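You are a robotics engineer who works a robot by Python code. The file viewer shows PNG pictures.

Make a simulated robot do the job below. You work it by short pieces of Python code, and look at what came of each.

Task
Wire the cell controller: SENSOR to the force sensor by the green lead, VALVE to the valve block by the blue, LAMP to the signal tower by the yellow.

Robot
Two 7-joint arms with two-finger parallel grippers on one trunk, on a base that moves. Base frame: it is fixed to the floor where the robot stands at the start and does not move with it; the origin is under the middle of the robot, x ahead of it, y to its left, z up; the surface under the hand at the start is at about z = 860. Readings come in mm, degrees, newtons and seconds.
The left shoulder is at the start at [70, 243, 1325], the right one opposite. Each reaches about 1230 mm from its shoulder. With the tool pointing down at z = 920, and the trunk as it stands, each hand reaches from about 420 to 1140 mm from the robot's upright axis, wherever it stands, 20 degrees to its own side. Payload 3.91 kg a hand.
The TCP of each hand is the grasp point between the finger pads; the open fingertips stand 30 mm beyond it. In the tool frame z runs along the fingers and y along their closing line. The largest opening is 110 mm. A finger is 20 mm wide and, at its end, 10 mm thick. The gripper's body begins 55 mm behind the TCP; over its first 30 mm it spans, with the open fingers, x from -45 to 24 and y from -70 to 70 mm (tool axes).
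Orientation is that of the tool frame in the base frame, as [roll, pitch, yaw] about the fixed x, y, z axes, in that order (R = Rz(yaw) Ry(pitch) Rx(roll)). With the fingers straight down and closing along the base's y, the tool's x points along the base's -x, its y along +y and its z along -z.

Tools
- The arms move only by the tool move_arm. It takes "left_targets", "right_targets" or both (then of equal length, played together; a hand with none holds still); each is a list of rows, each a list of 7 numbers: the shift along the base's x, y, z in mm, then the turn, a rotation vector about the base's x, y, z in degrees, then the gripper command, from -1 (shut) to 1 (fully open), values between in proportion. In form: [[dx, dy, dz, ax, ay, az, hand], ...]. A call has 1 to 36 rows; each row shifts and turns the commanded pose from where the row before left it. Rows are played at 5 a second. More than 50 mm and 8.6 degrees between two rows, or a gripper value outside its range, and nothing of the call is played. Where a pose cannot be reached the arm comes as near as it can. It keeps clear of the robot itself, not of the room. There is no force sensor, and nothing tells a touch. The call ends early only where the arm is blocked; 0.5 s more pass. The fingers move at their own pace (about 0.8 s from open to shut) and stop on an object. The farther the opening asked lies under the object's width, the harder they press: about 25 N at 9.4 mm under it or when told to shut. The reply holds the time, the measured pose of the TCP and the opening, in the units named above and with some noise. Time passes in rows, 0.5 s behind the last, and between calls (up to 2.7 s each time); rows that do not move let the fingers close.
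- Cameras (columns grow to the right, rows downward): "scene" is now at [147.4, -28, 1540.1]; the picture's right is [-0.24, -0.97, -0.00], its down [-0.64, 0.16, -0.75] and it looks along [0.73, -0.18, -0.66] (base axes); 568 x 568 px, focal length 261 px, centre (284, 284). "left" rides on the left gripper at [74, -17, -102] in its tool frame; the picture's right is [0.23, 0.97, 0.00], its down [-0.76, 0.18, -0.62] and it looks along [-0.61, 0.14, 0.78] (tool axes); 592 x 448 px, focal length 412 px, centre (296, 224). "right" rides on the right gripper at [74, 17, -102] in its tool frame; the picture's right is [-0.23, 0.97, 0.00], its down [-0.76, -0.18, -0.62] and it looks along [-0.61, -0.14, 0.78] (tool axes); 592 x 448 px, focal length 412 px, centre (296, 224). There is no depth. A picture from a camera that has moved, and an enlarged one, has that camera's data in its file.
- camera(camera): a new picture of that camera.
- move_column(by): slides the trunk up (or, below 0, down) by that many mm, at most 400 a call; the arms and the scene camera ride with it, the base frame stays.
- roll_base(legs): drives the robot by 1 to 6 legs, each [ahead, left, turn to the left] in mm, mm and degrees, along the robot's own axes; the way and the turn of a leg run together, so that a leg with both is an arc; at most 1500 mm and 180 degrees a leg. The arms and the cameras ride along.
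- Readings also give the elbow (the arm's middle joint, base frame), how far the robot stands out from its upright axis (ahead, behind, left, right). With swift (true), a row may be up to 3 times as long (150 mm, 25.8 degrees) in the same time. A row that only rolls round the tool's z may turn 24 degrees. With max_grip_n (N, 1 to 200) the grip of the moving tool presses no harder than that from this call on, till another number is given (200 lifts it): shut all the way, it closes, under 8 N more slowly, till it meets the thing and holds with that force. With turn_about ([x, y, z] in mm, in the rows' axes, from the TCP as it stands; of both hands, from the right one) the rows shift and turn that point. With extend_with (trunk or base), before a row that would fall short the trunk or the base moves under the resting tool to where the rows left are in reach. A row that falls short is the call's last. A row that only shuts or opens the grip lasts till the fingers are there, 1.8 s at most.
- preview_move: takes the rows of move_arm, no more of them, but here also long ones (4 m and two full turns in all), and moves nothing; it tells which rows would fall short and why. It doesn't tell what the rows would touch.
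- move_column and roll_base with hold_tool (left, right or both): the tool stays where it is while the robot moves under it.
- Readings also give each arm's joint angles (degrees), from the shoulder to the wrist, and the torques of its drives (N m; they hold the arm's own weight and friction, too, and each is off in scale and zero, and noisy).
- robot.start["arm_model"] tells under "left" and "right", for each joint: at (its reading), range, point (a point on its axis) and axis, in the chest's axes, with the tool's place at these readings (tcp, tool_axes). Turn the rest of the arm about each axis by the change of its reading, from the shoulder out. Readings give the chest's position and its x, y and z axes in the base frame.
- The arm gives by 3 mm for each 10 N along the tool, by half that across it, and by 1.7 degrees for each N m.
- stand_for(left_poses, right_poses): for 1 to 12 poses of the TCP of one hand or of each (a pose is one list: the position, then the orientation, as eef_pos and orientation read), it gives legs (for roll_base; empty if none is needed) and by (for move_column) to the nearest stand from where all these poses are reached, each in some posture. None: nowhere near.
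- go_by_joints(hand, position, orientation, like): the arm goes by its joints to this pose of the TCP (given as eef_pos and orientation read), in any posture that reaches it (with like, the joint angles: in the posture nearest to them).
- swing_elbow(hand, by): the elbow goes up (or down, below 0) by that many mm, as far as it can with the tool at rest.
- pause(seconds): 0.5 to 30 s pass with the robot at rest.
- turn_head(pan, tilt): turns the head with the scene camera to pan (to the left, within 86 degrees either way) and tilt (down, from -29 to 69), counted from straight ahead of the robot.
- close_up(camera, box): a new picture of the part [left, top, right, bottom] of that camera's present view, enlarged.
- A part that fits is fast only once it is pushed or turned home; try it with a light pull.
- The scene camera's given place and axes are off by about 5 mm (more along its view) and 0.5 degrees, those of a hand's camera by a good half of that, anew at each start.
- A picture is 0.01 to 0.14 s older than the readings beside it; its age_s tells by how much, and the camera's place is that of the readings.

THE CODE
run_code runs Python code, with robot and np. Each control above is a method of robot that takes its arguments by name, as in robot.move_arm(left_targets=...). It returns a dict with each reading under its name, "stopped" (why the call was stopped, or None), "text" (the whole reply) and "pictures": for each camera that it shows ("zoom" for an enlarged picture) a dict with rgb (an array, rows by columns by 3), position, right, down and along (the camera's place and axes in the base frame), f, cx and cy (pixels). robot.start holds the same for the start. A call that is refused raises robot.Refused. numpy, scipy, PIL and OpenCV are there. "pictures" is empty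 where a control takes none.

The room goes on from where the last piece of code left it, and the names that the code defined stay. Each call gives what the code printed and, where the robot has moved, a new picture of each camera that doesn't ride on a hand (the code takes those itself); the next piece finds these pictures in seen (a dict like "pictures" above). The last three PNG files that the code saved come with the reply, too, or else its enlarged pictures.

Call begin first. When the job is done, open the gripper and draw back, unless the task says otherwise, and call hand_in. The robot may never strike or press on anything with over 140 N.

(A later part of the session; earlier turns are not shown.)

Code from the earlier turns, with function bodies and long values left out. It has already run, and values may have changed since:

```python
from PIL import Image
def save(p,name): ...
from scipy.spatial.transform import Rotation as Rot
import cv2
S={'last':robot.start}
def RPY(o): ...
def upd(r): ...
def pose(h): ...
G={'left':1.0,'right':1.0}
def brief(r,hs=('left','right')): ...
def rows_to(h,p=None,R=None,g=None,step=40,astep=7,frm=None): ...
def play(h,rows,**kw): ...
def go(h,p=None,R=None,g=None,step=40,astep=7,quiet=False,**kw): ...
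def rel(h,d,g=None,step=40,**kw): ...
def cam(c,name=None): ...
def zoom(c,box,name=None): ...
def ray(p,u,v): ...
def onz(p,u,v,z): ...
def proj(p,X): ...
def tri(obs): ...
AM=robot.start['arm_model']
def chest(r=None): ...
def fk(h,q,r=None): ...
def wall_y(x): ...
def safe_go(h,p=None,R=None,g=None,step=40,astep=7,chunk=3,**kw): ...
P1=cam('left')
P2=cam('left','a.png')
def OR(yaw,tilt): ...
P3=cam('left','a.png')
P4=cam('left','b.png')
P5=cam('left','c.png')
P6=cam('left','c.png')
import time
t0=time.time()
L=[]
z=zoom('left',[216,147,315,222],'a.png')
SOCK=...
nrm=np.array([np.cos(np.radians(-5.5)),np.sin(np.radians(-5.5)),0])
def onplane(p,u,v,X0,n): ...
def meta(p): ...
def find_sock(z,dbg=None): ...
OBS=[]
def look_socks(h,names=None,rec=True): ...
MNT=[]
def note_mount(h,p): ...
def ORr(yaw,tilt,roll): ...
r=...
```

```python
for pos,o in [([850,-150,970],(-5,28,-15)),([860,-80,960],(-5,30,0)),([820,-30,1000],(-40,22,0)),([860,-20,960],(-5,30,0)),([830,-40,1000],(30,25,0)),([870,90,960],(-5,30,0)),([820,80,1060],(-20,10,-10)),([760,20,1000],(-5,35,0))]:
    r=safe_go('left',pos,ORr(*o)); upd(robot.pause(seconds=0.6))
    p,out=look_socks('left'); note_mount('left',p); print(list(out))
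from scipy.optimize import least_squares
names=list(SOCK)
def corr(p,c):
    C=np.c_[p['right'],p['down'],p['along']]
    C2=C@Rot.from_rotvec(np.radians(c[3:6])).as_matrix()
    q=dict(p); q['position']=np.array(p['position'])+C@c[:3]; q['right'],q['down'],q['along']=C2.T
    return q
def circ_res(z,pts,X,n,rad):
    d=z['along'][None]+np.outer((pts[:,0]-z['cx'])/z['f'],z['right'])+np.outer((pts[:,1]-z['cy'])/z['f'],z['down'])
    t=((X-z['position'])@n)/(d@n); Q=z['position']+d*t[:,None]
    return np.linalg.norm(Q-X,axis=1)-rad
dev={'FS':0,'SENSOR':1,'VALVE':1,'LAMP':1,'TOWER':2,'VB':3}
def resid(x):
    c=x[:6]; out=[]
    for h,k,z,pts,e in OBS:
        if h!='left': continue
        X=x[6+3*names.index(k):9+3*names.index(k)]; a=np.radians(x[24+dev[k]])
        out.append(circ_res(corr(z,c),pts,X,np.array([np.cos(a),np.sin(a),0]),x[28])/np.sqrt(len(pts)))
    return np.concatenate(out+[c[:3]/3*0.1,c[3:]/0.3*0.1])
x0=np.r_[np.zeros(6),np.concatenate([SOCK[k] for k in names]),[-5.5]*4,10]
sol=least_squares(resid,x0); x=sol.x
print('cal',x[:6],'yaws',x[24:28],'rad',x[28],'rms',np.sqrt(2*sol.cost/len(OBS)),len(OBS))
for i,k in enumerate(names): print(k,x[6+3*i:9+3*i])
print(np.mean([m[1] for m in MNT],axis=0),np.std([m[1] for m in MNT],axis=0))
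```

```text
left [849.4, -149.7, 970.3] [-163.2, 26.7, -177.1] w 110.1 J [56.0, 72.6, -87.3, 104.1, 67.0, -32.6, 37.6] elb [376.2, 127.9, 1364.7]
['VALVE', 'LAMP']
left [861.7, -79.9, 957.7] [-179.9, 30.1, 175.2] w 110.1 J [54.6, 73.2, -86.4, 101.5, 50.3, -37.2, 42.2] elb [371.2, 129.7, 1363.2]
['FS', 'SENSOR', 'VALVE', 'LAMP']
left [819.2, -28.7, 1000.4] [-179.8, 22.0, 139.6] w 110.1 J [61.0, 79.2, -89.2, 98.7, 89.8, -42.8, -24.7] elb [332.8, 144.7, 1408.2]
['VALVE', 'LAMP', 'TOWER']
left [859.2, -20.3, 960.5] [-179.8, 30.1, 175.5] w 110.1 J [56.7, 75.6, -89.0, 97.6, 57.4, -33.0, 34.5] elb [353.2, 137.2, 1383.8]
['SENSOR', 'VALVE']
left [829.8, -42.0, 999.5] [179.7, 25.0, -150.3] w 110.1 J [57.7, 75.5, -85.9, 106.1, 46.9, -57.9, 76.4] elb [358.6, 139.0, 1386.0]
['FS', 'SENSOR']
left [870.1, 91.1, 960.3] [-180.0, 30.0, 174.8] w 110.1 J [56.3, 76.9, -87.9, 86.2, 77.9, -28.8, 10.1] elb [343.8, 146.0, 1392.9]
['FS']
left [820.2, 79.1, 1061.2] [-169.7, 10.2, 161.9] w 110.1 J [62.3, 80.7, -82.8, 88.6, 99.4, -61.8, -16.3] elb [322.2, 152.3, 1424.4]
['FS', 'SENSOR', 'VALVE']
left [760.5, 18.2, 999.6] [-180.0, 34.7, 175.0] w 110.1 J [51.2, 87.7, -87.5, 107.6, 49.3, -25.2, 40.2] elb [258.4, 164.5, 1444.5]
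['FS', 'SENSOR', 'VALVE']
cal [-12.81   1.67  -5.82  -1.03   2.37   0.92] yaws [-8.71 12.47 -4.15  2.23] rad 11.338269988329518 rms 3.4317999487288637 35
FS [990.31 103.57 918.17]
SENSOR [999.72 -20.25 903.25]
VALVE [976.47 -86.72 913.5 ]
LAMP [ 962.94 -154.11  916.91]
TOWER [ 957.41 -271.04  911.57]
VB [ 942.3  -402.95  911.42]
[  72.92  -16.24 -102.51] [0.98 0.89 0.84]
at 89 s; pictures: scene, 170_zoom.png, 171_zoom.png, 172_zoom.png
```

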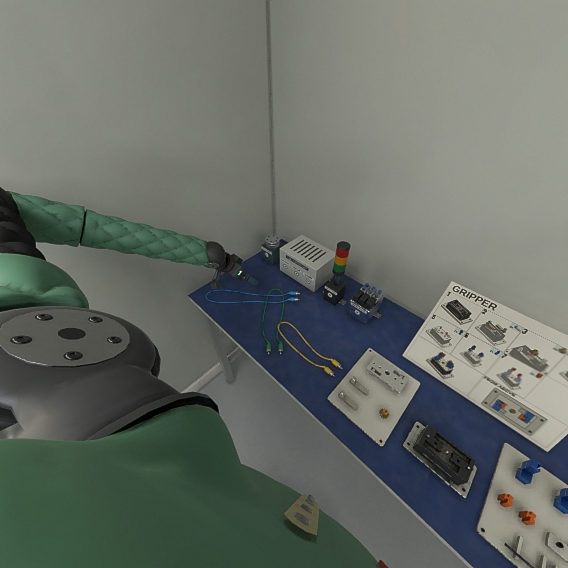

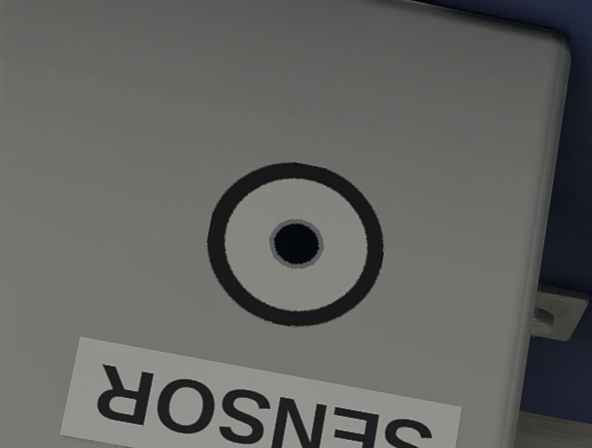

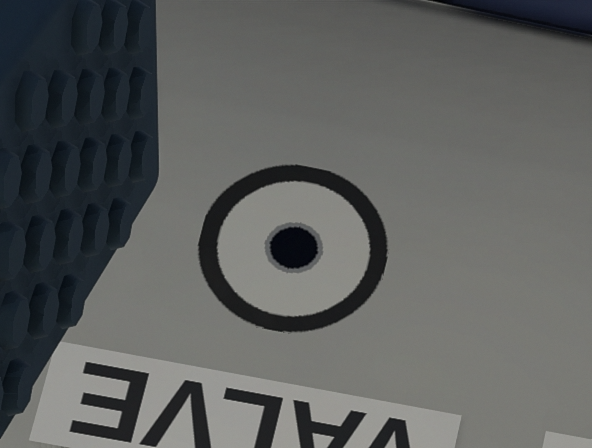

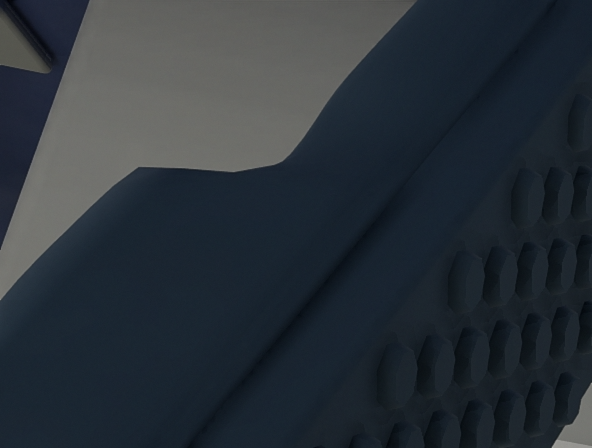

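```python
for i,(h,k,z,pts,e) in enumerate(OBS):
    Q=onplane(z,e[0][0]+.5,e[0][1]+.5,SOCK[k],nrm); print(i,k,Q-SOCK[k])
OBS=[o for o in OBS if np.linalg.norm(onplane(o[2],o[4][0][0],o[4][0][1],SOCK[o[1]],nrm)-SOCK[o[1]])<10]
sol=least_squares(resid,x0); x=sol.x
print('cal',x[:6],'yaws',x[24:28],'rad',x[28],'rms',np.sqrt(2*sol.cost/len(OBS)),len(OBS))
for i,k in enumerate(names): print(k,x[6+3*i:9+3*i])
J=sol.jac; cov=np.linalg.inv(J.T@J)*2*sol.cost/len(OBS); print(np.sqrt(np.diag(cov)))
```

```text
0 LAMP [ 0.1   1.03 -1.5 ]
1 VB [-0.08 -0.86 -2.24]
2 TOWER [ 0.08  0.86 -0.04]
3 VB [-0.02 -0.18 -1.12]
4 LAMP [-0.06 -0.65 -1.89]
5 TOWER [-0.12 -1.23 -1.  ]
6 VB [-0.33 -3.44 -2.63]
7 SENSOR [ -6.59 -68.44   0.04]
8 VALVE [-0.07 -0.68 -0.04]
9 LAMP [-0.06 -0.62  0.07]
10 TOWER [-0.07 -0.77  1.1 ]
11 VB [-0.12 -1.26 -0.46]
12 SENSOR [-0.16 -1.63  1.4 ]
13 VALVE [-0.11 -1.15  1.34]
14 LAMP [-0.1  -1.01  1.51]
15 VALVE [0.1  1.04 1.21]
16 LAMP [0.09 0.94 1.47]
17 FS [-0.12 -1.25  0.11]
18 SENSOR [-0.04 -0.46  2.45]
19 VALVE [0.   0.   2.55]
20 LAMP [0.01 0.14 2.73]
21 VALVE [-0.04 -0.4   0.41]
22 LAMP [-0.05 -0.5   0.52]
23 TOWER [0.03 0.36 1.45]
24 SENSOR [-0.  -0.   1.1]
25 VALVE [-0.01 -0.07  1.19]
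26 FS [-0.02 -0.19  0.67]
27 SENSOR [0.07 0.71 2.77]
28 FS [-0.04 -0.38  0.72]
29 FS [0.11 1.11 0.48]
30 SENSOR [0.09 0.91 2.54]
31 VALVE [0.09 0.9  2.37]
32 FS [-0.   -0.04  0.67]
33 SENSOR [0.01 0.07 3.2 ]
34 VALVE [0.03 0.27 3.4 ]
cal [ 1.88 -3.05 -0.47 -0.09 -0.01  0.54] yaws [-5.95 -6.09 -5.59 -5.81] rad 10.36866516077712 rms 0.543817194650274 34
FS [990.73 101.81 905.8 ]
SENSOR [978.6  -19.05 904.89]
VALVE [971.83 -86.74 904.48]
LAMP [ 964.89 -154.19  904.17]
TOWER [ 953.18 -270.74  902.99]
VB [ 939.   -400.83  902.68]
[1.09 1.33 0.71 0.14 0.14 0.08 0.84 0.69 1.17 0.91 0.62 1.02 0.52 0.62
 1.08 0.56 0.64 1.16 0.64 0.73 1.19 1.05 0.72 1.4  2.91 1.43 2.96 4.44
 0.1 ]
at 89 s; pictures: none, as the robot has not moved
```

```python
c=x[:6]
for i,(h,k,z,pts,e) in enumerate(OBS):
    X=x[6+3*names.index(k):9+3*names.index(k)]; zz=corr(z,c)
    a=np.radians(-5.8); n=np.array([np.cos(a),np.sin(a),0]); t=np.array([-n[1],n[0],0])
    s=least_squares(lambda y:circ_res(zz,pts,X+t*y[0]+np.array([0,0,y[1]]),n,y[2]),[0,0,10])
    print(i,k,z['position'],s.x,round(np.std(s.fun),3))
```

```text
0 LAMP [ 693.  -416.  1077.2] [ 0.76 -0.02 10.42] 0.056
1 VB [ 693.  -416.  1077.2] [ 0.02 -0.02 10.39] 0.045
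2 TOWER [ 733.9 -345.4 1012.8] [ 1.1   0.15 10.59] 0.043
3 VB [ 733.9 -345.4 1012.8] [ 1.2   0.24 10.3 ] 0.044
4 LAMP [ 724.1 -202.9 1067.2] [-0.27 -0.69 10.28] 0.046
5 TOWER [ 724.1 -202.9 1067.2] [-0.61 -0.4  10.37] 0.043
6 VB [ 724.1 -202.9 1067.2] [-0.22 -0.34 10.3 ] 0.052
7 VALVE [ 738.8 -391.9 1060.2] [-0.39 -0.34 10.23] 0.109
8 LAMP [ 738.8 -391.9 1060.2] [-0.66 -0.38 10.23] 0.082
9 TOWER [ 738.8 -391.9 1060.2] [-0.7  -0.08 10.44] 0.053
10 VB [ 738.8 -391.9 1060.2] [-1.    0.1  10.42] 0.04
11 SENSOR [ 706.8 -179.9 1130.5] [-0.4   0.39 10.29] 0.068
12 VALVE [ 706.8 -179.9 1130.5] [-0.13  0.2  10.45] 0.056
13 LAMP [ 706.8 -179.9 1130.5] [-0.37  0.14 10.19] 0.067
14 VALVE [ 737.7 -140.8 1029.6] [ 0.56  0.13 10.4 ] 0.04
15 LAMP [ 737.7 -140.8 1029.6] [ 0.24  0.16 10.39] 0.043
16 FS [ 745.9  -86.1 1011.3] [-0.71  0.8  10.28] 0.048
17 SENSOR [ 745.9  -86.1 1011.3] [-0.21  0.9  10.37] 0.039
18 VALVE [ 745.9  -86.1 1011.3] [ 0.07  0.87 10.33] 0.041
19 LAMP [ 745.9  -86.1 1011.3] [-0.04  0.81 10.3 ] 0.037
20 VALVE [ 727.8   26.4 1068.4] [ 0.27 -0.09 10.34] 0.044
21 LAMP [ 727.8   26.4 1068.4] [ 0.21 -0.08 10.22] 0.042
22 TOWER [ 727.8   26.4 1068.4] [ 0.16  0.33 10.46] 0.053
23 SENSOR [ 744.   -26.7 1012.7] [ 0.01 -1.07 10.5 ] 0.041
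24 VALVE [ 744.   -26.7 1012.7] [-0.26 -1.11 10.33] 0.038
25 FS [ 745.3 -108.3 1062. ] [ 0.28 -0.74 10.32] 0.063
26 SENSOR [ 745.3 -108.3 1062. ] [ 0.41 -0.71 10.27] 0.045
27 FS [ 755.5   85.8 1013. ] [-0.55 -0.38 10.17] 0.044
28 FS [ 734.   110.3 1150.2] [ 0.87 -0.22 10.52] 0.052
29 SENSOR [ 734.   110.3 1150.2] [ 0.14 -0.35 10.21] 0.067
30 VALVE [ 734.   110.3 1150.2] [-0.26 -0.62 10.49] 0.064
31 FS [ 641.1   14.3 1042.8] [ 0.12  0.52 10.41] 0.052
32 SENSOR [ 641.1   14.3 1042.8] [ 0.07  0.83 10.23] 0.047
33 VALVE [ 641.1   14.3 1042.8] [ 0.22  0.89 10.47] 0.041
at 89 s; pictures: none, as the robot has not moved
```

```python
CAL={'left':x[:6].copy(),'right':np.zeros(6)}
for i,k in enumerate(names): SOCK[k]=x[6+3*i:9+3*i].copy()
nrm=np.array([np.cos(np.radians(-5.8)),np.sin(np.radians(-5.8)),0]); tan=np.array([-nrm[1],nrm[0],0])
def C(p,h='left'): 
    q=corr(meta(p),CAL[h]); q['rgb']=p.get('rgb'); return q
# table height from the device bottom corners
for P,uv,k in [(P4,(193,145),'LAMP'),(P4,(421,203),'SENSOR'),(P3,(246,170),'SENSOR'),(P3,(299,185),'FS'),(P3,(375,203),'FS'),(P5,(255,145),'TOWER'),(P5,(329,165),'TOWER'),(P6,(218,125),'VB'),(P6,(322,151),'VB')]:
    print(k,onplane(C(P),*uv,SOCK[k],nrm)-SOCK[k])
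r=safe_go('left',[680,-240,1020],OR(0,-15)); upd(robot.pause(seconds=0.6))
Q1=C(cam('left','a.png'))
r=safe_go('left',[720,-380,1020],OR(0,-15)); upd(robot.pause(seconds=0.6))
Q2=C(cam('left','b.png'))
zoom('scene',[190,220,400,400],'c.png');
```

```text
LAMP [ -3.65 -35.9  -43.  ]
SENSOR [  3.71  36.55 -44.1 ]
SENSOR [  3.66  36.03 -43.27]
FS [ -3.73 -36.69 -42.32]
FS [  3.79  37.3  -43.53]
TOWER [ -3.23 -31.83 -42.81]
TOWER [  3.18  31.32 -42.77]
VB [ -4.14 -40.75 -40.34]
VB [  4.28  42.16 -43.03]
left [680.1, -241.2, 1020.2] [179.8, -15.1, -179.9] w 110.1 J [63.3, 69.3, -90.9, 119.4, 80.2, -81.6, 51.0] elb [412.8, 116.9, 1371.6]
left [720.3, -380.8, 1020.6] [-179.8, -15.0, 180.0] w 110.1 J [63.4, 54.8, -89.3, 116.7, 79.7, -84.8, 62.3] elb [517.6, 43.2, 1324.8]
at 97 s; pictures: scene, a.png, b.png, c.png
```

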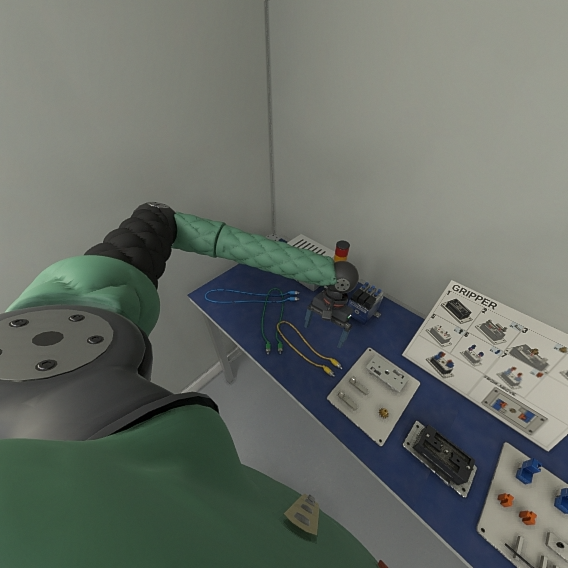

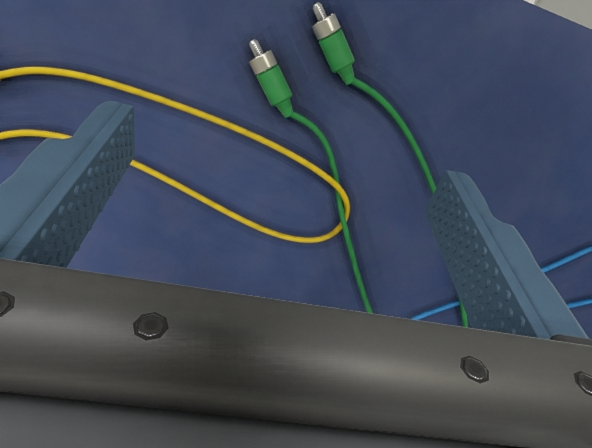

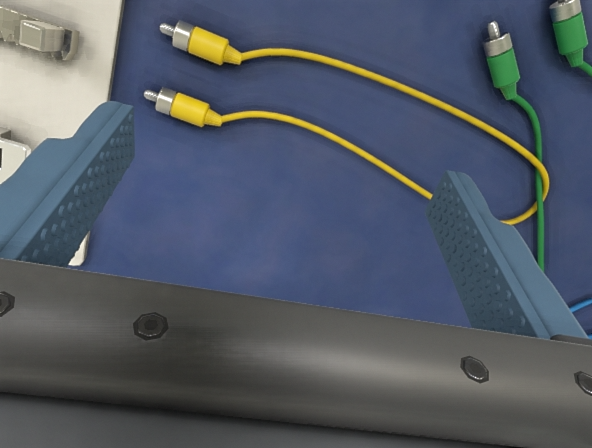

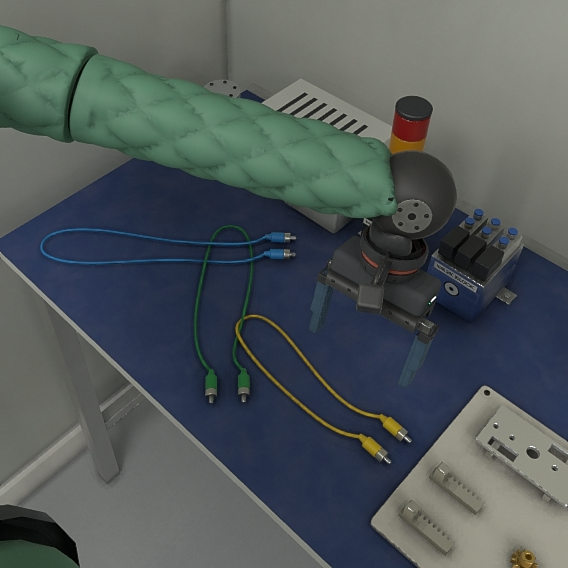

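```python
ZT=860.0; ZP=ZT+7.5
def ortho(p,ctr,size=120,sc=6,z=None,name=None,grid=10):
    z=ZP if z is None else z
    n=int(size*sc); ii,jj=np.mgrid[0:n,0:n]
    X=ctr[0]+size/2-(ii+.5)/sc; Y=ctr[1]+size/2-(jj+.5)/sc
    D=np.stack([X,Y,np.full_like(X,z)],-1)-p['position']; zz=D@p['along']
    u=p['cx']+p['f']*(D@p['right'])/zz-.5; v=p['cy']+p['f']*(D@p['down'])/zz-.5
    im=cv2.remap(np.asarray(p['rgb']).astype(np.uint8),u.astype(np.float32),v.astype(np.float32),cv2.INTER_CUBIC)
    raw=im.copy()
    if name:
        ov=im.copy()
        for gx in np.arange(np.ceil((ctr[0]-size/2)/grid)*grid,ctr[0]+size/2,grid):
            i=int((ctr[0]+size/2-gx)*sc); cv2.line(ov,(0,i),(n,i),(255,255,255),1); cv2.putText(im,str(int(gx)),(2,i-2),0,0.4,(255,255,0),1);cv2.putText(ov,str(int(gx)),(2,i-2),0,0.4,(255,255,0),1)
        for gy in np.arange(np.ceil((ctr[1]-size/2)/grid)*grid,ctr[1]+size/2,grid):
            j=int((ctr[1]+size/2-gy)*sc); cv2.line(ov,(j,0),(j,n),(255,255,255),1); cv2.putText(im,str(int(gy)),(j+2,12),0,0.4,(255,255,0),1);cv2.putText(ov,str(int(gy)),(j+2,12),0,0.4,(255,255,0),1)
        Image.fromarray(cv2.addWeighted(im,0.8,ov,0.2,0)).save(name)
    return raw,X,Y
def zoom_at(h,X,mm=80,name=None,p=None):
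    p=p or C(cam(h),h); u,v=proj(p,X); d=(np.array(X)-p['position'])@p['along']
    W,H=(568,568) if h=='scene' else (592,448)
    w=min(W,max(W/6+1,p['f']*mm/d*W/H)); hh=w*H/W
    l=min(max(u-w/2,0),W-w); t=min(max(v-hh/2,0),H-hh)
    return C(zoom(h,[l,t,l+w,t+hh],name),h)
CAL['scene']=np.zeros(6)
print(tri([(Q1,254,41),(Q2,492,23)]),tri([(Q1,289,114),(Q2,510,97)]))
for P,uv in [(Q1,(254,41)),(Q1,(289,114)),(Q1,(318,4)),(Q1,(350,82)),(Q2,(161,28)),(Q2,(241,58)),(Q2,(145,94)),(Q2,(220,121))]: print(onz(P,*uv,ZP))
r=safe_go('left',[630,-240,980],OR(0,-25)); upd(robot.pause(seconds=0.6))
cam('left','a.png')
z=zoom_at('left',[640,-245,ZP],100,'b.png')
ortho(z,[640,-245],name='c.png');
```

```text
(array([ 634.5 , -264.58,  870.01]), [array([0.1, 1.4]), array([ 0.2, -1.4])]) (array([ 671.71, -235.66,  869.92]), [array([0.1, 1.7]), array([ 0.1, -1.7])])
[ 633.78 -264.86  867.5 ]
[ 670.99 -235.77  867.5 ]
[ 606.6  -232.18  867.5 ]
[ 644.12 -202.46  867.5 ]
[ 679.62 -455.32  867.5 ]
[ 685.93 -407.57  867.5 ]
[ 718.56 -461.71  867.5 ]
[ 725.6  -414.65  867.5 ]
left [629.1, -240.8, 979.4] [-180.0, -24.8, -179.9] w 110.1 J [59.9, 68.6, -93.3, 118.1, 84.1, -83.4, 49.9] elb [410.5, 117.4, 1356.1]
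at 100 s; pictures: scene, a.png, b.png, c.png
```

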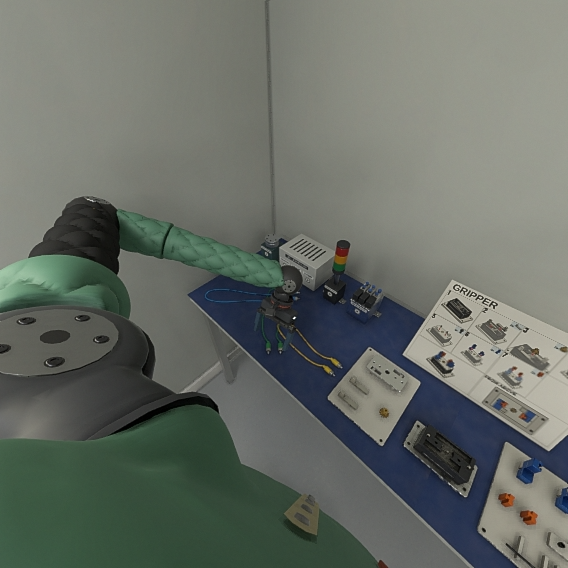

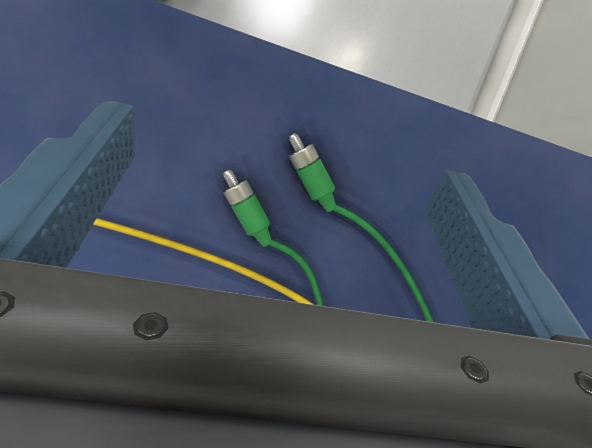

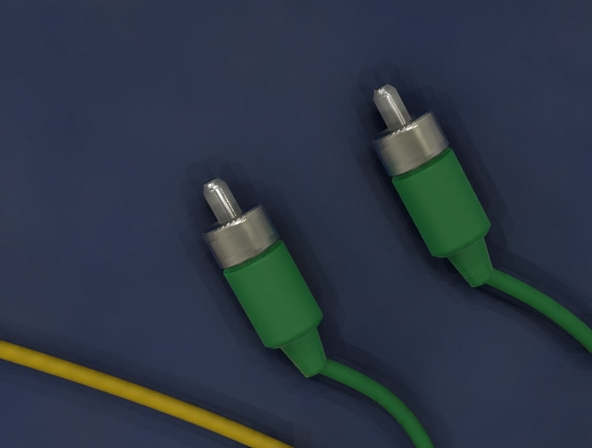

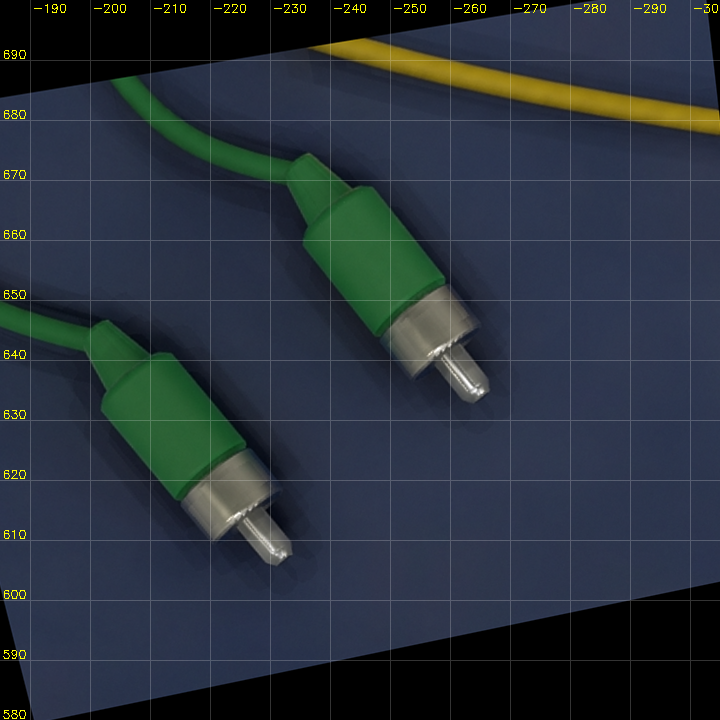

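```python
Rm=Rot.from_quat(np.array([m[2].as_quat() for m in MNT])).mean()
print(Rm.as_matrix().T)
MOUNT={'left':(np.array([73.6,-16.8,-102.2]),Rm)}
def intool(p,h='left'):
    t,Rm=MOUNT[h]; q=dict(p); q['position']=t.copy(); q['right'],q['down'],q['along']=Rm.as_matrix().T
    q=corr(q,CAL[h]); return q
def planeview(p,O,U,V,su,sv,sc=8,grid=5):
    nu=int((su[1]-su[0])*sc); nv=int((sv[1]-sv[0])*sc); ii,jj=np.mgrid[0:nv,0:nu]
    a=su[0]+(jj+.5)/sc; b=sv[0]+(ii+.5)/sc
    D=np.array(O)+a[...,None]*np.array(U)+b[...,None]*np.array(V)-p['position']; zz=D@p['along']
    u=p['cx']+p['f']*(D@p['right'])/zz-.5; v=p['cy']+p['f']*(D@p['down'])/zz-.5
    im=cv2.remap(np.asarray(p['rgb']).astype(np.uint8),u.astype(np.float32),v.astype(np.float32),cv2.INTER_CUBIC)
    im=np.clip(255*(im/255.)**0.7,0,255).astype(np.uint8); ov=im.copy()
    for g in np.arange(np.ceil(su[0]/grid)*grid,su[1],grid):
        j=int((g-su[0])*sc); cv2.line(ov,(j,0),(j,nv),(255,255,255),1)
        for I in(im,ov): cv2.putText(I,str(int(g)),(j+2,12),0,0.4,(255,255,0),1)
    for g in np.arange(np.ceil(sv[0]/grid)*grid,sv[1],grid):
        i=int((g-sv[0])*sc); cv2.line(ov,(0,i),(nu,i),(255,255,255),1)
        for I in(im,ov): cv2.putText(I,str(int(g)),(2,i-2),0,0.4,(255,255,0),1)
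    return cv2.addWeighted(im,0.75,ov,0.25,0)
za=intool(zoom('left',[20,85,220,236])); zb=intool(zoom('left',[380,150,580,301]))
A=planeview(za,[0,-55,0],[1,0,0],[0,0,1],(-25,25),(-20,45)); B=planeview(zb,[0,55,0],[1,0,0],[0,0,1],(-25,25),(-20,45))
Image.fromarray(np.hstack([A,B])).save('a.png')
print(robot.preview_move(left_targets=rows_to('left',[635,-208,960],OR(-140.3,20),step=400,astep=70))['text'])
```

```text
[[ 0.23  0.97  0.  ]
 [-0.76  0.18 -0.62]
 [-0.61  0.14  0.78]]
every row is in reach
at 100 s; pictures: scene, a.png
```

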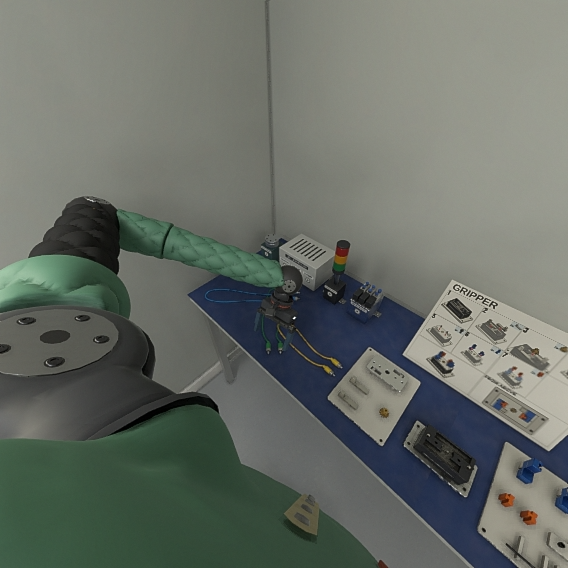

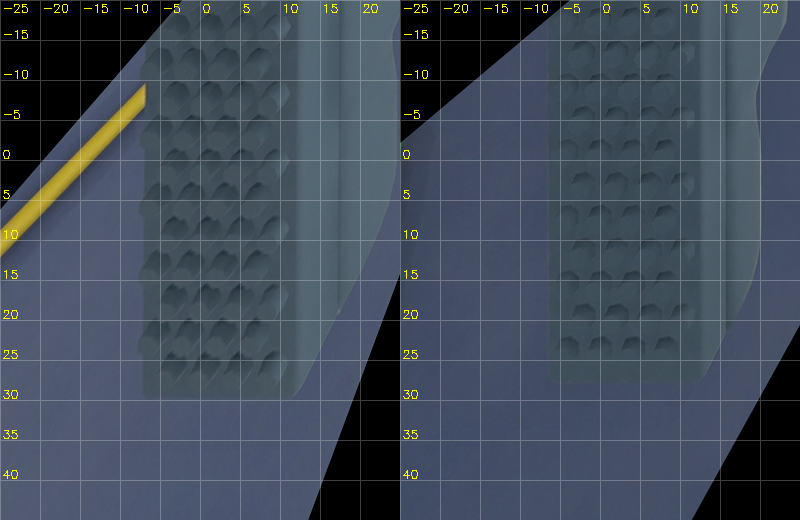

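```python
TILT=20
def gw(w): return -1+2*w/110
def uv_(yaw): return np.array([np.cos(np.radians(yaw)),np.sin(np.radians(yaw)),0])
def grasp_tcp(tip,yaw,back=30,clear=1.0,tilt=TILT):
    t=np.radians(tilt); zt=ZT+clear+30*np.cos(t)+10*np.sin(t)
    gp=np.array([tip[0],tip[1],ZT+7.2])-back*uv_(yaw)
    s=(zt-gp[2])/np.cos(t); return gp-s*OR(yaw,tilt).apply([0,0,1])
def hand_pose(h,p):
    # mean of the TCP reading and the raw camera pose
    t,R=pose(h); tm,Rm=MOUNT[h]
    Rc=Rot.from_matrix(np.c_[p['right'],p['down'],p['along']])*Rm.inv(); tc=np.array(p['position'])-Rc.apply(tm)
    return (t+tc)/2, Rot.concatenate([R,Rc]).mean()
T=grasp_tcp([606.3,-232.3],-140.3); print(T)
r=safe_go('left',[640,-210,1000],OR(-70,0),g=gw(40),chunk=6)
r=safe_go('left',T+[0,0,80],OR(-140.3,TILT),chunk=6)
r=safe_go('left',T+[0,0,40],OR(-140.3,TILT)); upd(robot.pause(seconds=0.6))
p=cam('left','a.png'); print(hand_pose('left',p)[0])
z=zoom_at('left',[625,-217,ZP],100,'b.png')
ortho(z,[630,-215],size=100,sc=7,name='c.png');
```

```text
[ 636.5  -207.23  892.61]
left [639.5, -208.6, 999.8] [180.0, 0.1, 109.7] w 39.7 J [59.7, 77.5, -94.1, 126.6, 62.8, -67.4, -15.5] elb [342.5, 143.2, 1398.0]
left [636.9, -208.0, 972.9] [179.8, 19.9, 39.7] w 39.7 J [62.1, 75.6, -97.2, 117.5, 87.8, -65.7, -101.7] elb [361.0, 138.9, 1386.7]
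left [636.9, -207.1, 931.2] [180.0, 20.2, 39.7] w 39.7 J [59.5, 73.3, -98.5, 114.1, 86.4, -62.6, -102.6] elb [374.9, 131.6, 1373.7]
[ 636.68 -206.52  932.37]
at 108 s; pictures: scene, a.png, b.png, c.png
```

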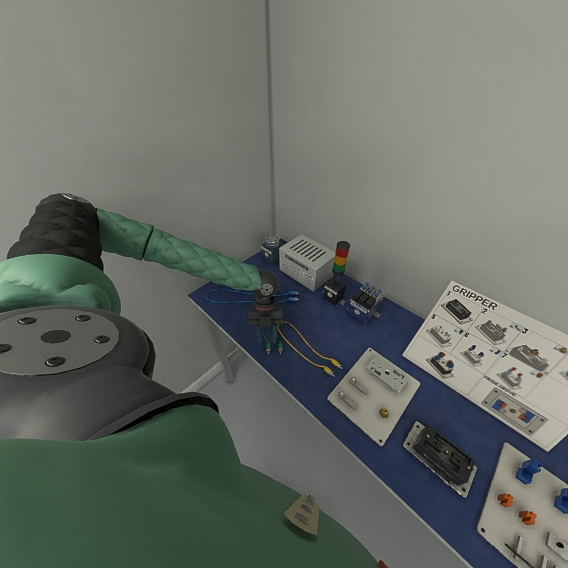

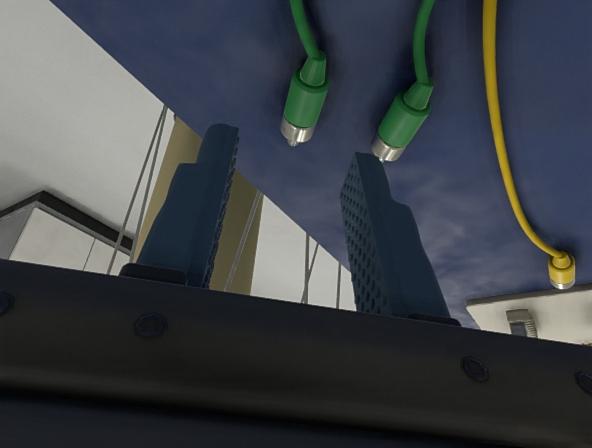

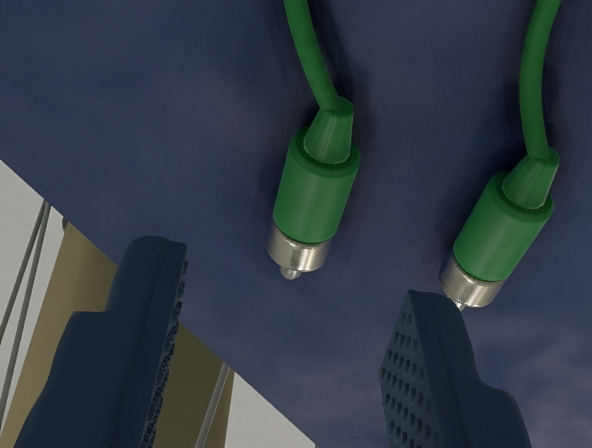

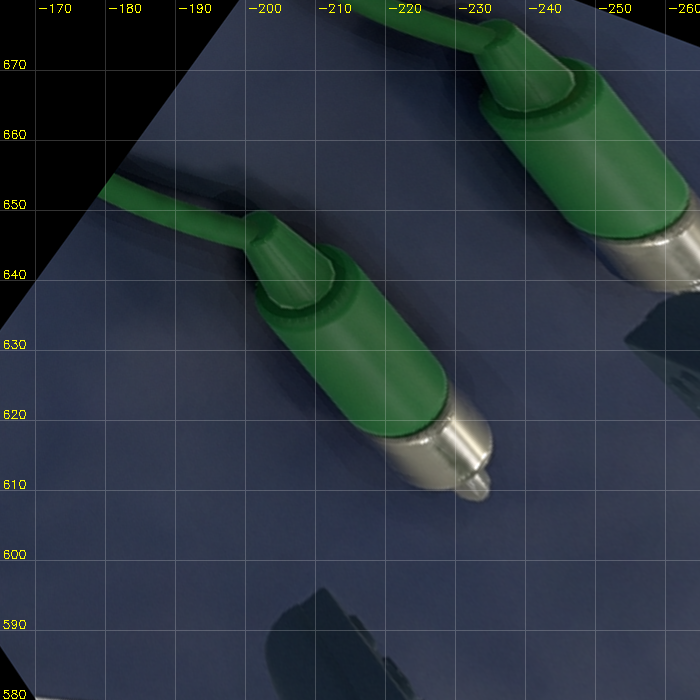

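```python
ZT=860.8; ZP=ZT+7.2
T=grasp_tcp([607.5,-233.2],-140.3); print(T)
cur=hand_pose('left',p)[0]
rel('left',T-cur,step=12); upd(robot.pause(seconds=0.6))
p=cam('left','a.png'); print(hand_pose('left',p)[0])
z=zoom_at('left',[628,-215,ZP],70,'b.png')
zoom_at('scene',[628,-215,ZP+20],100,'c.png');
```

```text
[ 637.7  -208.13  893.41]
left [637.5, -208.9, 895.3] [180.0, 20.2, 39.7] w 39.7 J [57.0, 70.9, -98.9, 110.9, 85.2, -60.1, -103.2] elb [386.9, 121.7, 1358.4]
[ 637.88 -208.32  894.26]
at 110 s; pictures: scene, a.png, b.png, c.png
```

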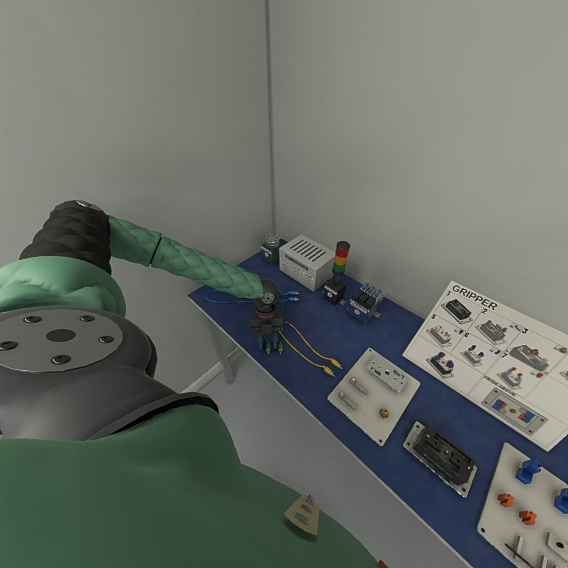

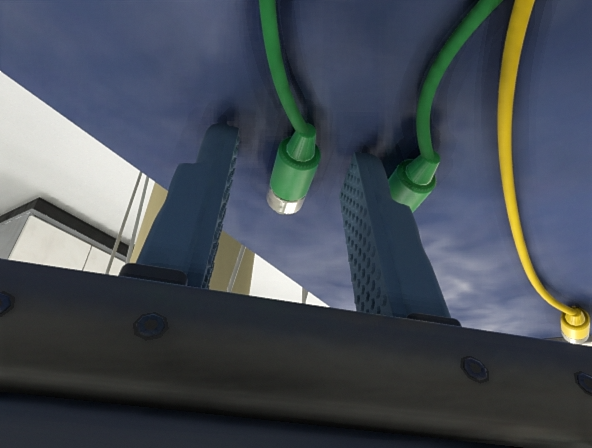

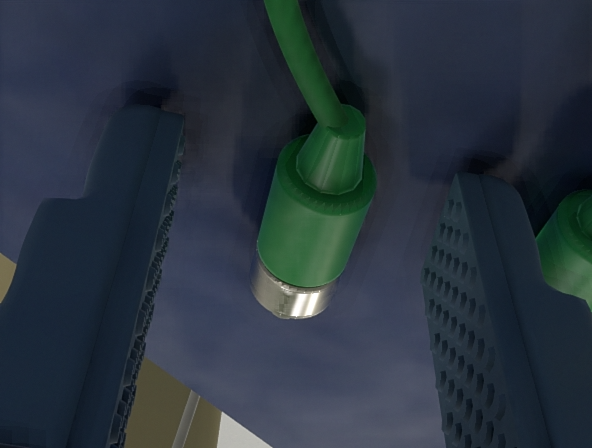

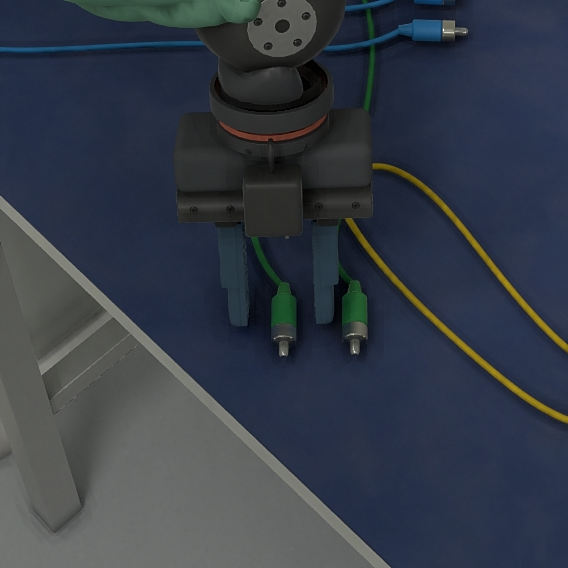

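```python
def gray(p): return cv2.cvtColor(np.asarray(p['rgb']).astype(np.uint8),cv2.COLOR_RGB2GRAY).astype(np.float32)
def shift(a,b,box):
    l,t,r_,bt=box; m=cv2.matchTemplate(b,a[t:bt,l:r_],cv2.TM_CCOEFF_NORMED); _,v,_,(x,y)=cv2.minMaxLoc(m)
    def sp(f0,f1,f2): return 0.5*(f0-f2)/(f0-2*f1+f2)
    return np.array([x-l+sp(*m[y,x-1:x+2]),y-t+sp(*m[y-1:y+2,x])]),v
box=[245,115,345,191]
z0=zoom('left',[235,115,365,213]); g0=gray(z0); print(z0['f'])
prev=0
for i in range(5):
    r=play('left',[[0,0,-0.7,0,0,0,G['left']]]); upd(robot.pause(seconds=0.5))
    z1=zoom('left',[235,115,365,213]); s,v=shift(g0,gray(z1),(190,130,400,370))
    print(i,s,round(v,2),S['last']['left_eef_pos'],z1['position'],S['last']['left_joint torques'][:4])
    if i>0 and s[1]-prev<2.0: break
    prev=s[1]
save(z1,'a.png')
```

```text
1878.6
0 [ 0.67 -0.36] 1.0 [635.7, -208.5, 893.3] [ 707.  -128.   965.1] [27.93, 13.85, 12.97, 3.03]
1 [2.48 8.43] 0.99 [637.6, -208.6, 892.1] [ 707.1 -128.4  963.5] [28.07, 13.71, 13.3, 3.66]
2 [-6.14 22.78] 0.99 [637.8, -208.3, 891.7] [ 708.  -127.1  962.4] [28.65, 12.73, 14.33, 2.83]
3 [-5.94 22.93] 0.99 [637.8, -208.3, 891.7] [ 708.  -127.1  962.5] [27.51, 12.72, 12.7, 3.02]
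at 114 s; pictures: scene, a.png
```

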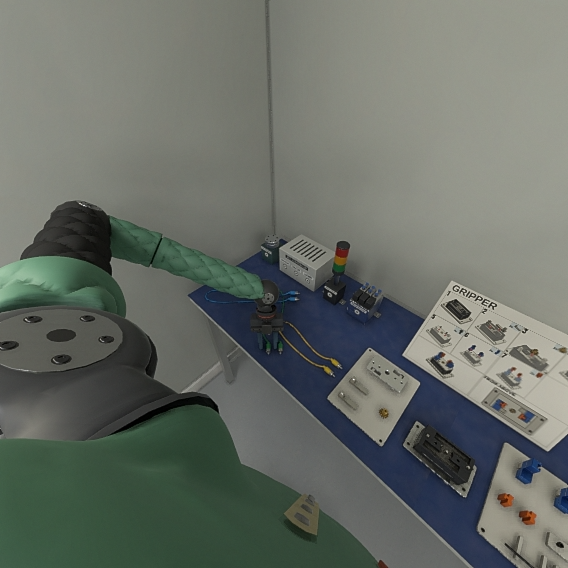

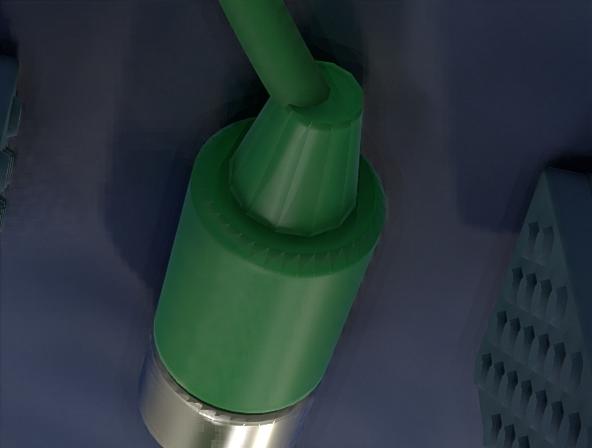

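```python
play('left',[[0.4,-0.5,0.8,0,0,0,G['left']]])
r=play('left',[[0,0,0,0,0,0,gw(22)],[0,0,0,0,0,0,gw(18)],[0,0,0,0,0,0,gw(13)],[0,0,0,0,0,0,-1],[0,0,0,0,0,0,-1]]); brief(r,('left',))
HB=[235,115,365,213]
zoom('left',HB,'a.png')
rel('left',[0,0,25],step=10); upd(robot.pause(seconds=0.5))
zH=zoom('left',[215,115,385,243],'b.png')
zoom_at('scene',[628,-215,ZP+35],100,'c.png');
```

```text
left [639.3, -209.8, 891.5] [-179.9, 20.3, 39.8] w 13.5 J [56.8, 70.6, -98.8, 110.6, 85.4, -60.2, -103.3] elb [388.0, 123.0, 1354.0]
left [638.7, -208.9, 916.0] [-179.8, 20.2, 39.8] w 13.5 J [57.8, 72.1, -97.8, 112.6, 86.0, -62.0, -102.9] elb [379.0, 127.1, 1364.0]
at 118 s; pictures: scene, a.png, b.png, c.png
```

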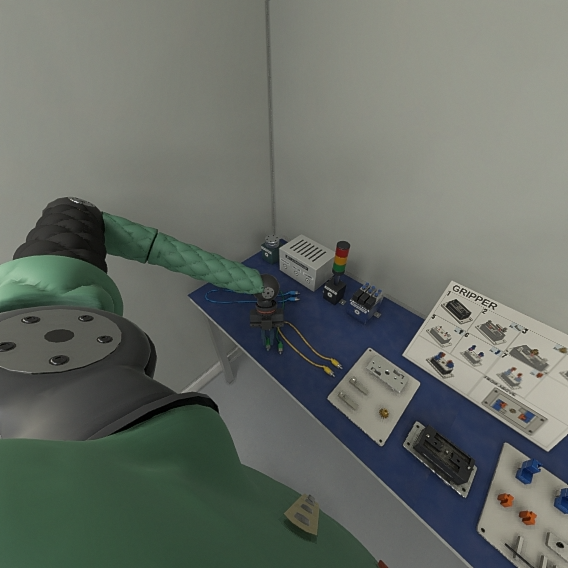

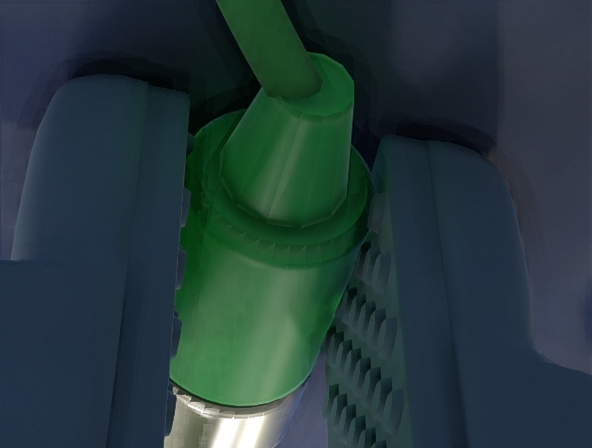

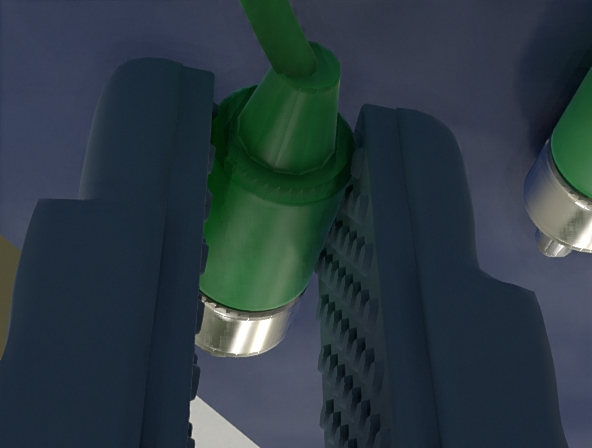

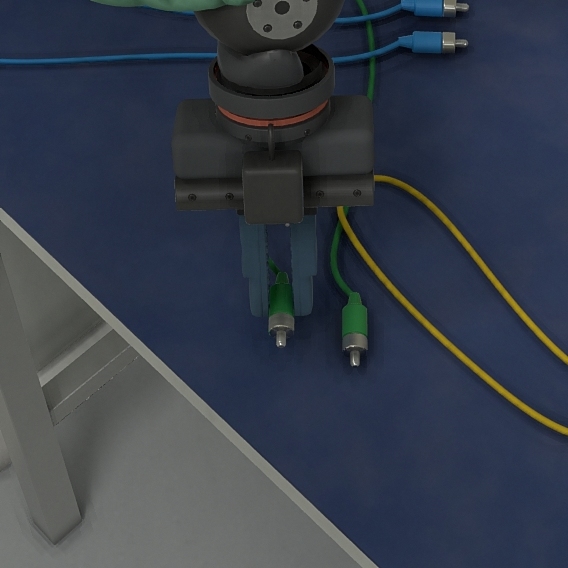

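```python
r=safe_go('left',[660,-180,990],OR(-120,TILT),step=25,chunk=8)
r=safe_go('left',[720,-20,1000],OR(-50,TILT),step=25,chunk=8)
zoom('scene',[190,220,400,400],'a.png')
r=safe_go('left',[870,112,960],OR(-5.8,TILT),step=25,chunk=8); upd(robot.pause(seconds=0.6))
zoom('scene',[190,220,400,400],'b.png')
cam('left','c.png');
```

```text
left [659.7, -179.6, 990.4] [-179.7, 19.9, 60.0] w 13.5 J [62.5, 78.7, -95.5, 115.9, 91.6, -61.3, -88.0] elb [336.6, 148.4, 1406.8]
left [720.4, -21.1, 1000.3] [179.9, 19.8, 129.8] w 13.5 J [58.8, 87.2, -91.0, 107.1, 90.8, -42.5, -35.2] elb [265.3, 161.9, 1441.0]
left [870.4, 113.9, 958.4] [-179.9, 20.2, 174.1] w 13.5 J [62.0, 75.3, -92.0, 81.9, 85.7, -39.6, 2.3] elb [366.2, 136.7, 1392.7]
at 126 s; pictures: scene, a.png, b.png, c.png
```

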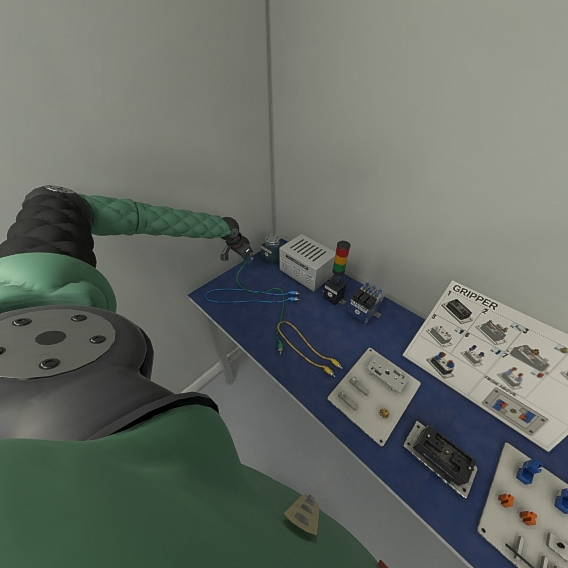

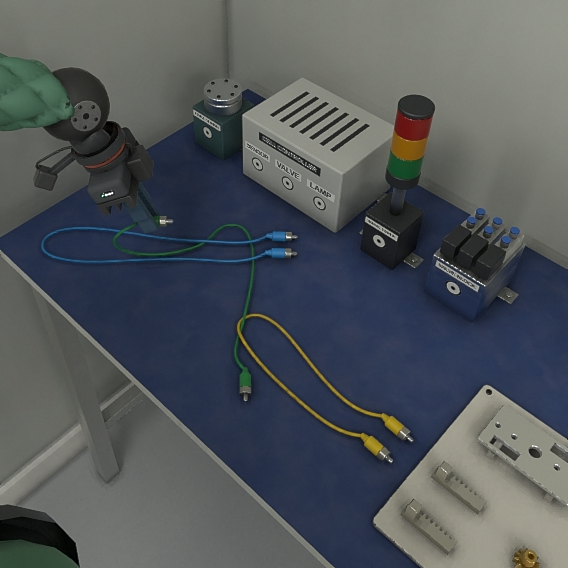

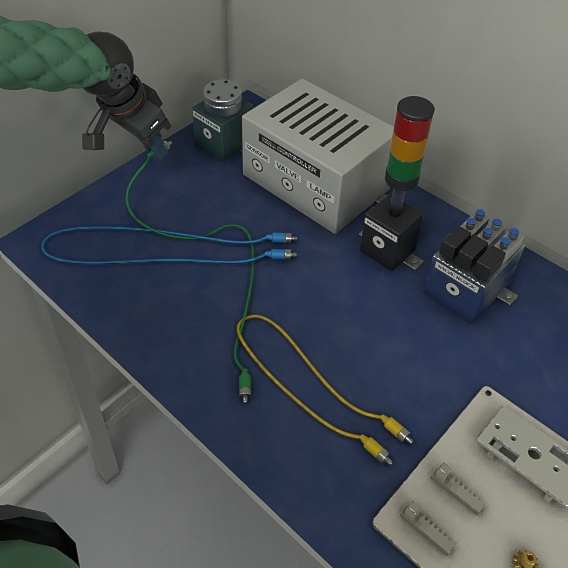

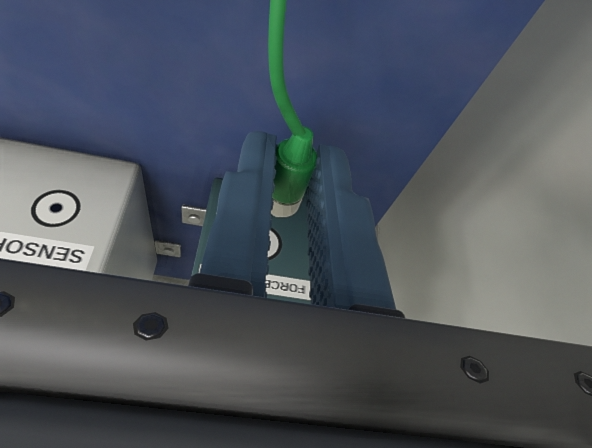

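```python
Mr=np.diag([1,-1,1])@Rm.as_matrix()@np.diag([-1,1,1]); print(Mr.T)
MOUNT['right']=(np.array([73.6,16.8,-102.2]),Rot.from_matrix(Mr))
def observer(X,az,dist,zc,tilt=35,uoff=0):
    cpos=np.array([X[0],X[1],0])+dist*uv_(az)+[0,0,zc]
    best=None
    for yaw in np.arange(az+180-40,az+180+40,0.5):
        R=OR(yaw,tilt); M=(R*MOUNT['right'][1]).as_matrix()
        p=dict(position=cpos,right=M[:,0],down=M[:,1],along=M[:,2],f=412.5,cx=296,cy=224)
        u,v=proj(p,X)
        if best is None or abs(u-296-uoff)<best[0]: best=(abs(u-296-uoff),yaw,R,(u,v))
    R=best[2]; return cpos-R.apply(MOUNT['right'][0]),R,best[1],best[3]
for az,d,zc,t in [(-118,330,1020,40),(-118,300,1010,45),(-125,300,1010,40)]:
    T,R,yaw,uv=observer(SOCK['FS'],az,d,zc,t); print(T,yaw,uv,'tips',T+R.apply([0,60,30]),T+R.apply([0,-60,30]),'body',T+R.apply([-45,70,-55]),T+R.apply([-45,-70,-55]))
T,R,yaw,uv=observer(SOCK['FS'],-118,320,1020,42)
W1=(np.array([720,-500,1200.]),OR(35,20)); W2=(T+[-40,-40,120],R)
rows=rows_to('right',*W1,step=300,astep=60)+rows_to('right',*W2,step=300,astep=60,frm=W1)+rows_to('right',T,R,step=300,astep=60,frm=W2)
print(robot.preview_move(right_targets=rows)['text'])
```

```text
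[[-0.23  0.97 -0.  ]
 [-0.76 -0.18 -0.62]
 [-0.61 -0.14  0.78]]
[895.23 -81.61 989.02] 69.0 (np.float64(297.13723879037246), np.float64(172.29924711798466)) tips [846.13 -42.11 966.04] [958.16 -85.11 966.04] body [ 829.56  -57.35 1060.08] [ 960.27 -107.52 1060.08]
[912.03 -54.11 989.78] 68.0 (np.float64(296.62327890017895), np.float64(134.56363730480342)) tips [864.34 -11.96 968.56] [975.61 -56.91 968.56] body [ 844.48  -34.44 1060.49] [ 974.28  -86.89 1060.49]
[890.8  -44.03 979.02] 62.0 (np.float64(297.0639309800221), np.float64(171.82903200886787)) tips [846.87   1.16 956.04] [952.83 -55.18 956.04] body [ 828.58  -11.95 1050.08] [ 952.19  -77.68 1050.08]
right hand would fall short: row 3, 4, 5, 6 (row 3: joint 1, 2 at its end (1 is at the shoulder); short by 160.0 mm and 10.0 degrees; another posture of the arm reaches the last pose; with extend_with the robot looks for a place from which the rows are in reach)
at 126 s; pictures: scene
```

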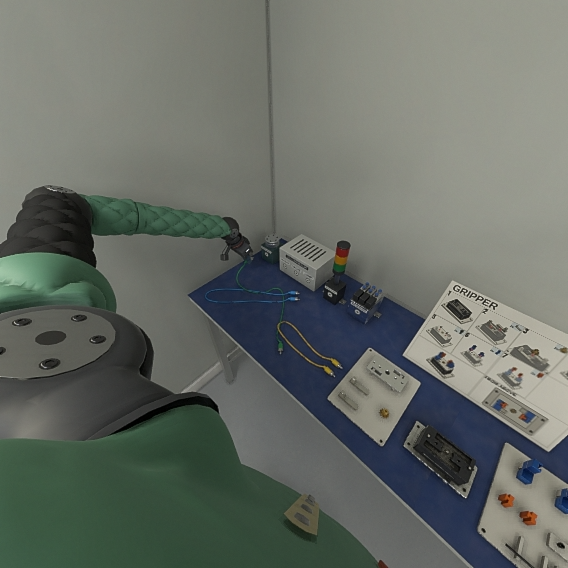

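```python
def ik(h,p,R,seed,w=0.02):
    rng=np.array(AM[h]['range']); seed=np.array(seed,float)
    def f(q):
        pp,RR,_=fk(h,q); return np.r_[pp-p,Rot.from_matrix(RR@R.as_matrix().T).as_rotvec(degrees=True)*5,(q-seed)*w]
    s=least_squares(f,np.clip(seed,rng[:,0]+6,rng[:,1]-6),bounds=(rng[:,0]+5,rng[:,1]-5)); return s.x,np.linalg.norm(s.fun[:6])
T,R,yaw,uv=observer(SOCK['FS'],-124,400,1030,42)
print(T,yaw,uv,'tips',T+R.apply([0,65,30]),T+R.apply([0,-65,30]))
rs=np.random.RandomState(0); rng=np.array(AM['right']['range'])
for i in range(14):
    q,e=ik('right',T,R,rng[:,0]+rs.rand(7)*(rng[:,1]-rng[:,0]))
    if e<2: print(q,e,fk('right',q)[2][3])
for sd in ([70,20,85,90,-60,-60,-50],[70,20,-85,90,60,-60,50]):
    q,e=ik('right',T,R,sd); print('seed',q,e,fk('right',q)[2][3])
```

```text
[ 837.89 -127.76 1003.3 ] 63.0 (np.float64(296.42595884973804), np.float64(171.33249344208224)) tips [789.09 -80.37 981.  ] [ 904.92 -139.39  981.  ]
[  68.67  -10.98 -101.9    68.87 -130.37   37.83 -145.24] 0.012939536742499105 [ 696.07 -715.59 1279.88]
[  68.14  -10.87 -101.17   68.87 -130.68   38.27 -145.86] 0.02234393468983892 [ 694.6  -716.5  1275.69]
[ 34.51 -18.   -54.85  68.87  22.23 -60.34  -4.48] 0.021563708087849943 [ 514.73 -659.33 1072.96]
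[  58.38  -10.09  -88.03   68.87 -137.08   45.78 -156.6 ] 0.01631878027808535 [ 659.41 -723.32 1202.95]
[ 34.51 -18.   -54.86  68.86  22.23 -60.34  -4.47] 0.017377130958552783 [ 514.76 -659.33 1072.98]
[  48.92  -11.47  -75.22   68.87 -144.31   52.24 -167.  ] 0.01806182025230533 [ 611.32 -712.26 1140.97]
[ 41.85 -13.94 -65.45  68.86  29.53 -56.5    4.81] 0.015345880486161992 [ 567.29 -692.11 1102.63]
[ 34.51 -18.   -54.85  68.86  22.24 -60.34  -4.48] 0.019692455207924564 [ 514.76 -659.33 1072.99]
[  48.92  -11.47  -75.23   68.87 -144.3    52.23 -167.  ] 0.007316112332928844 [ 611.35 -712.26 1141.  ]
seed [ 60.95 -18.   142.     7.   -73.16 -70.5  -99.18] 405.2320658788198 [ 652.47 -709.23 1198.75]
seed [ 64.94 -10.37 -96.86  68.87  47.34 -40.83  30.57] 0.00478571741204747 [ 684.78 -720.74 1251.06]
at 126 s; pictures: none, as the robot has not moved
```

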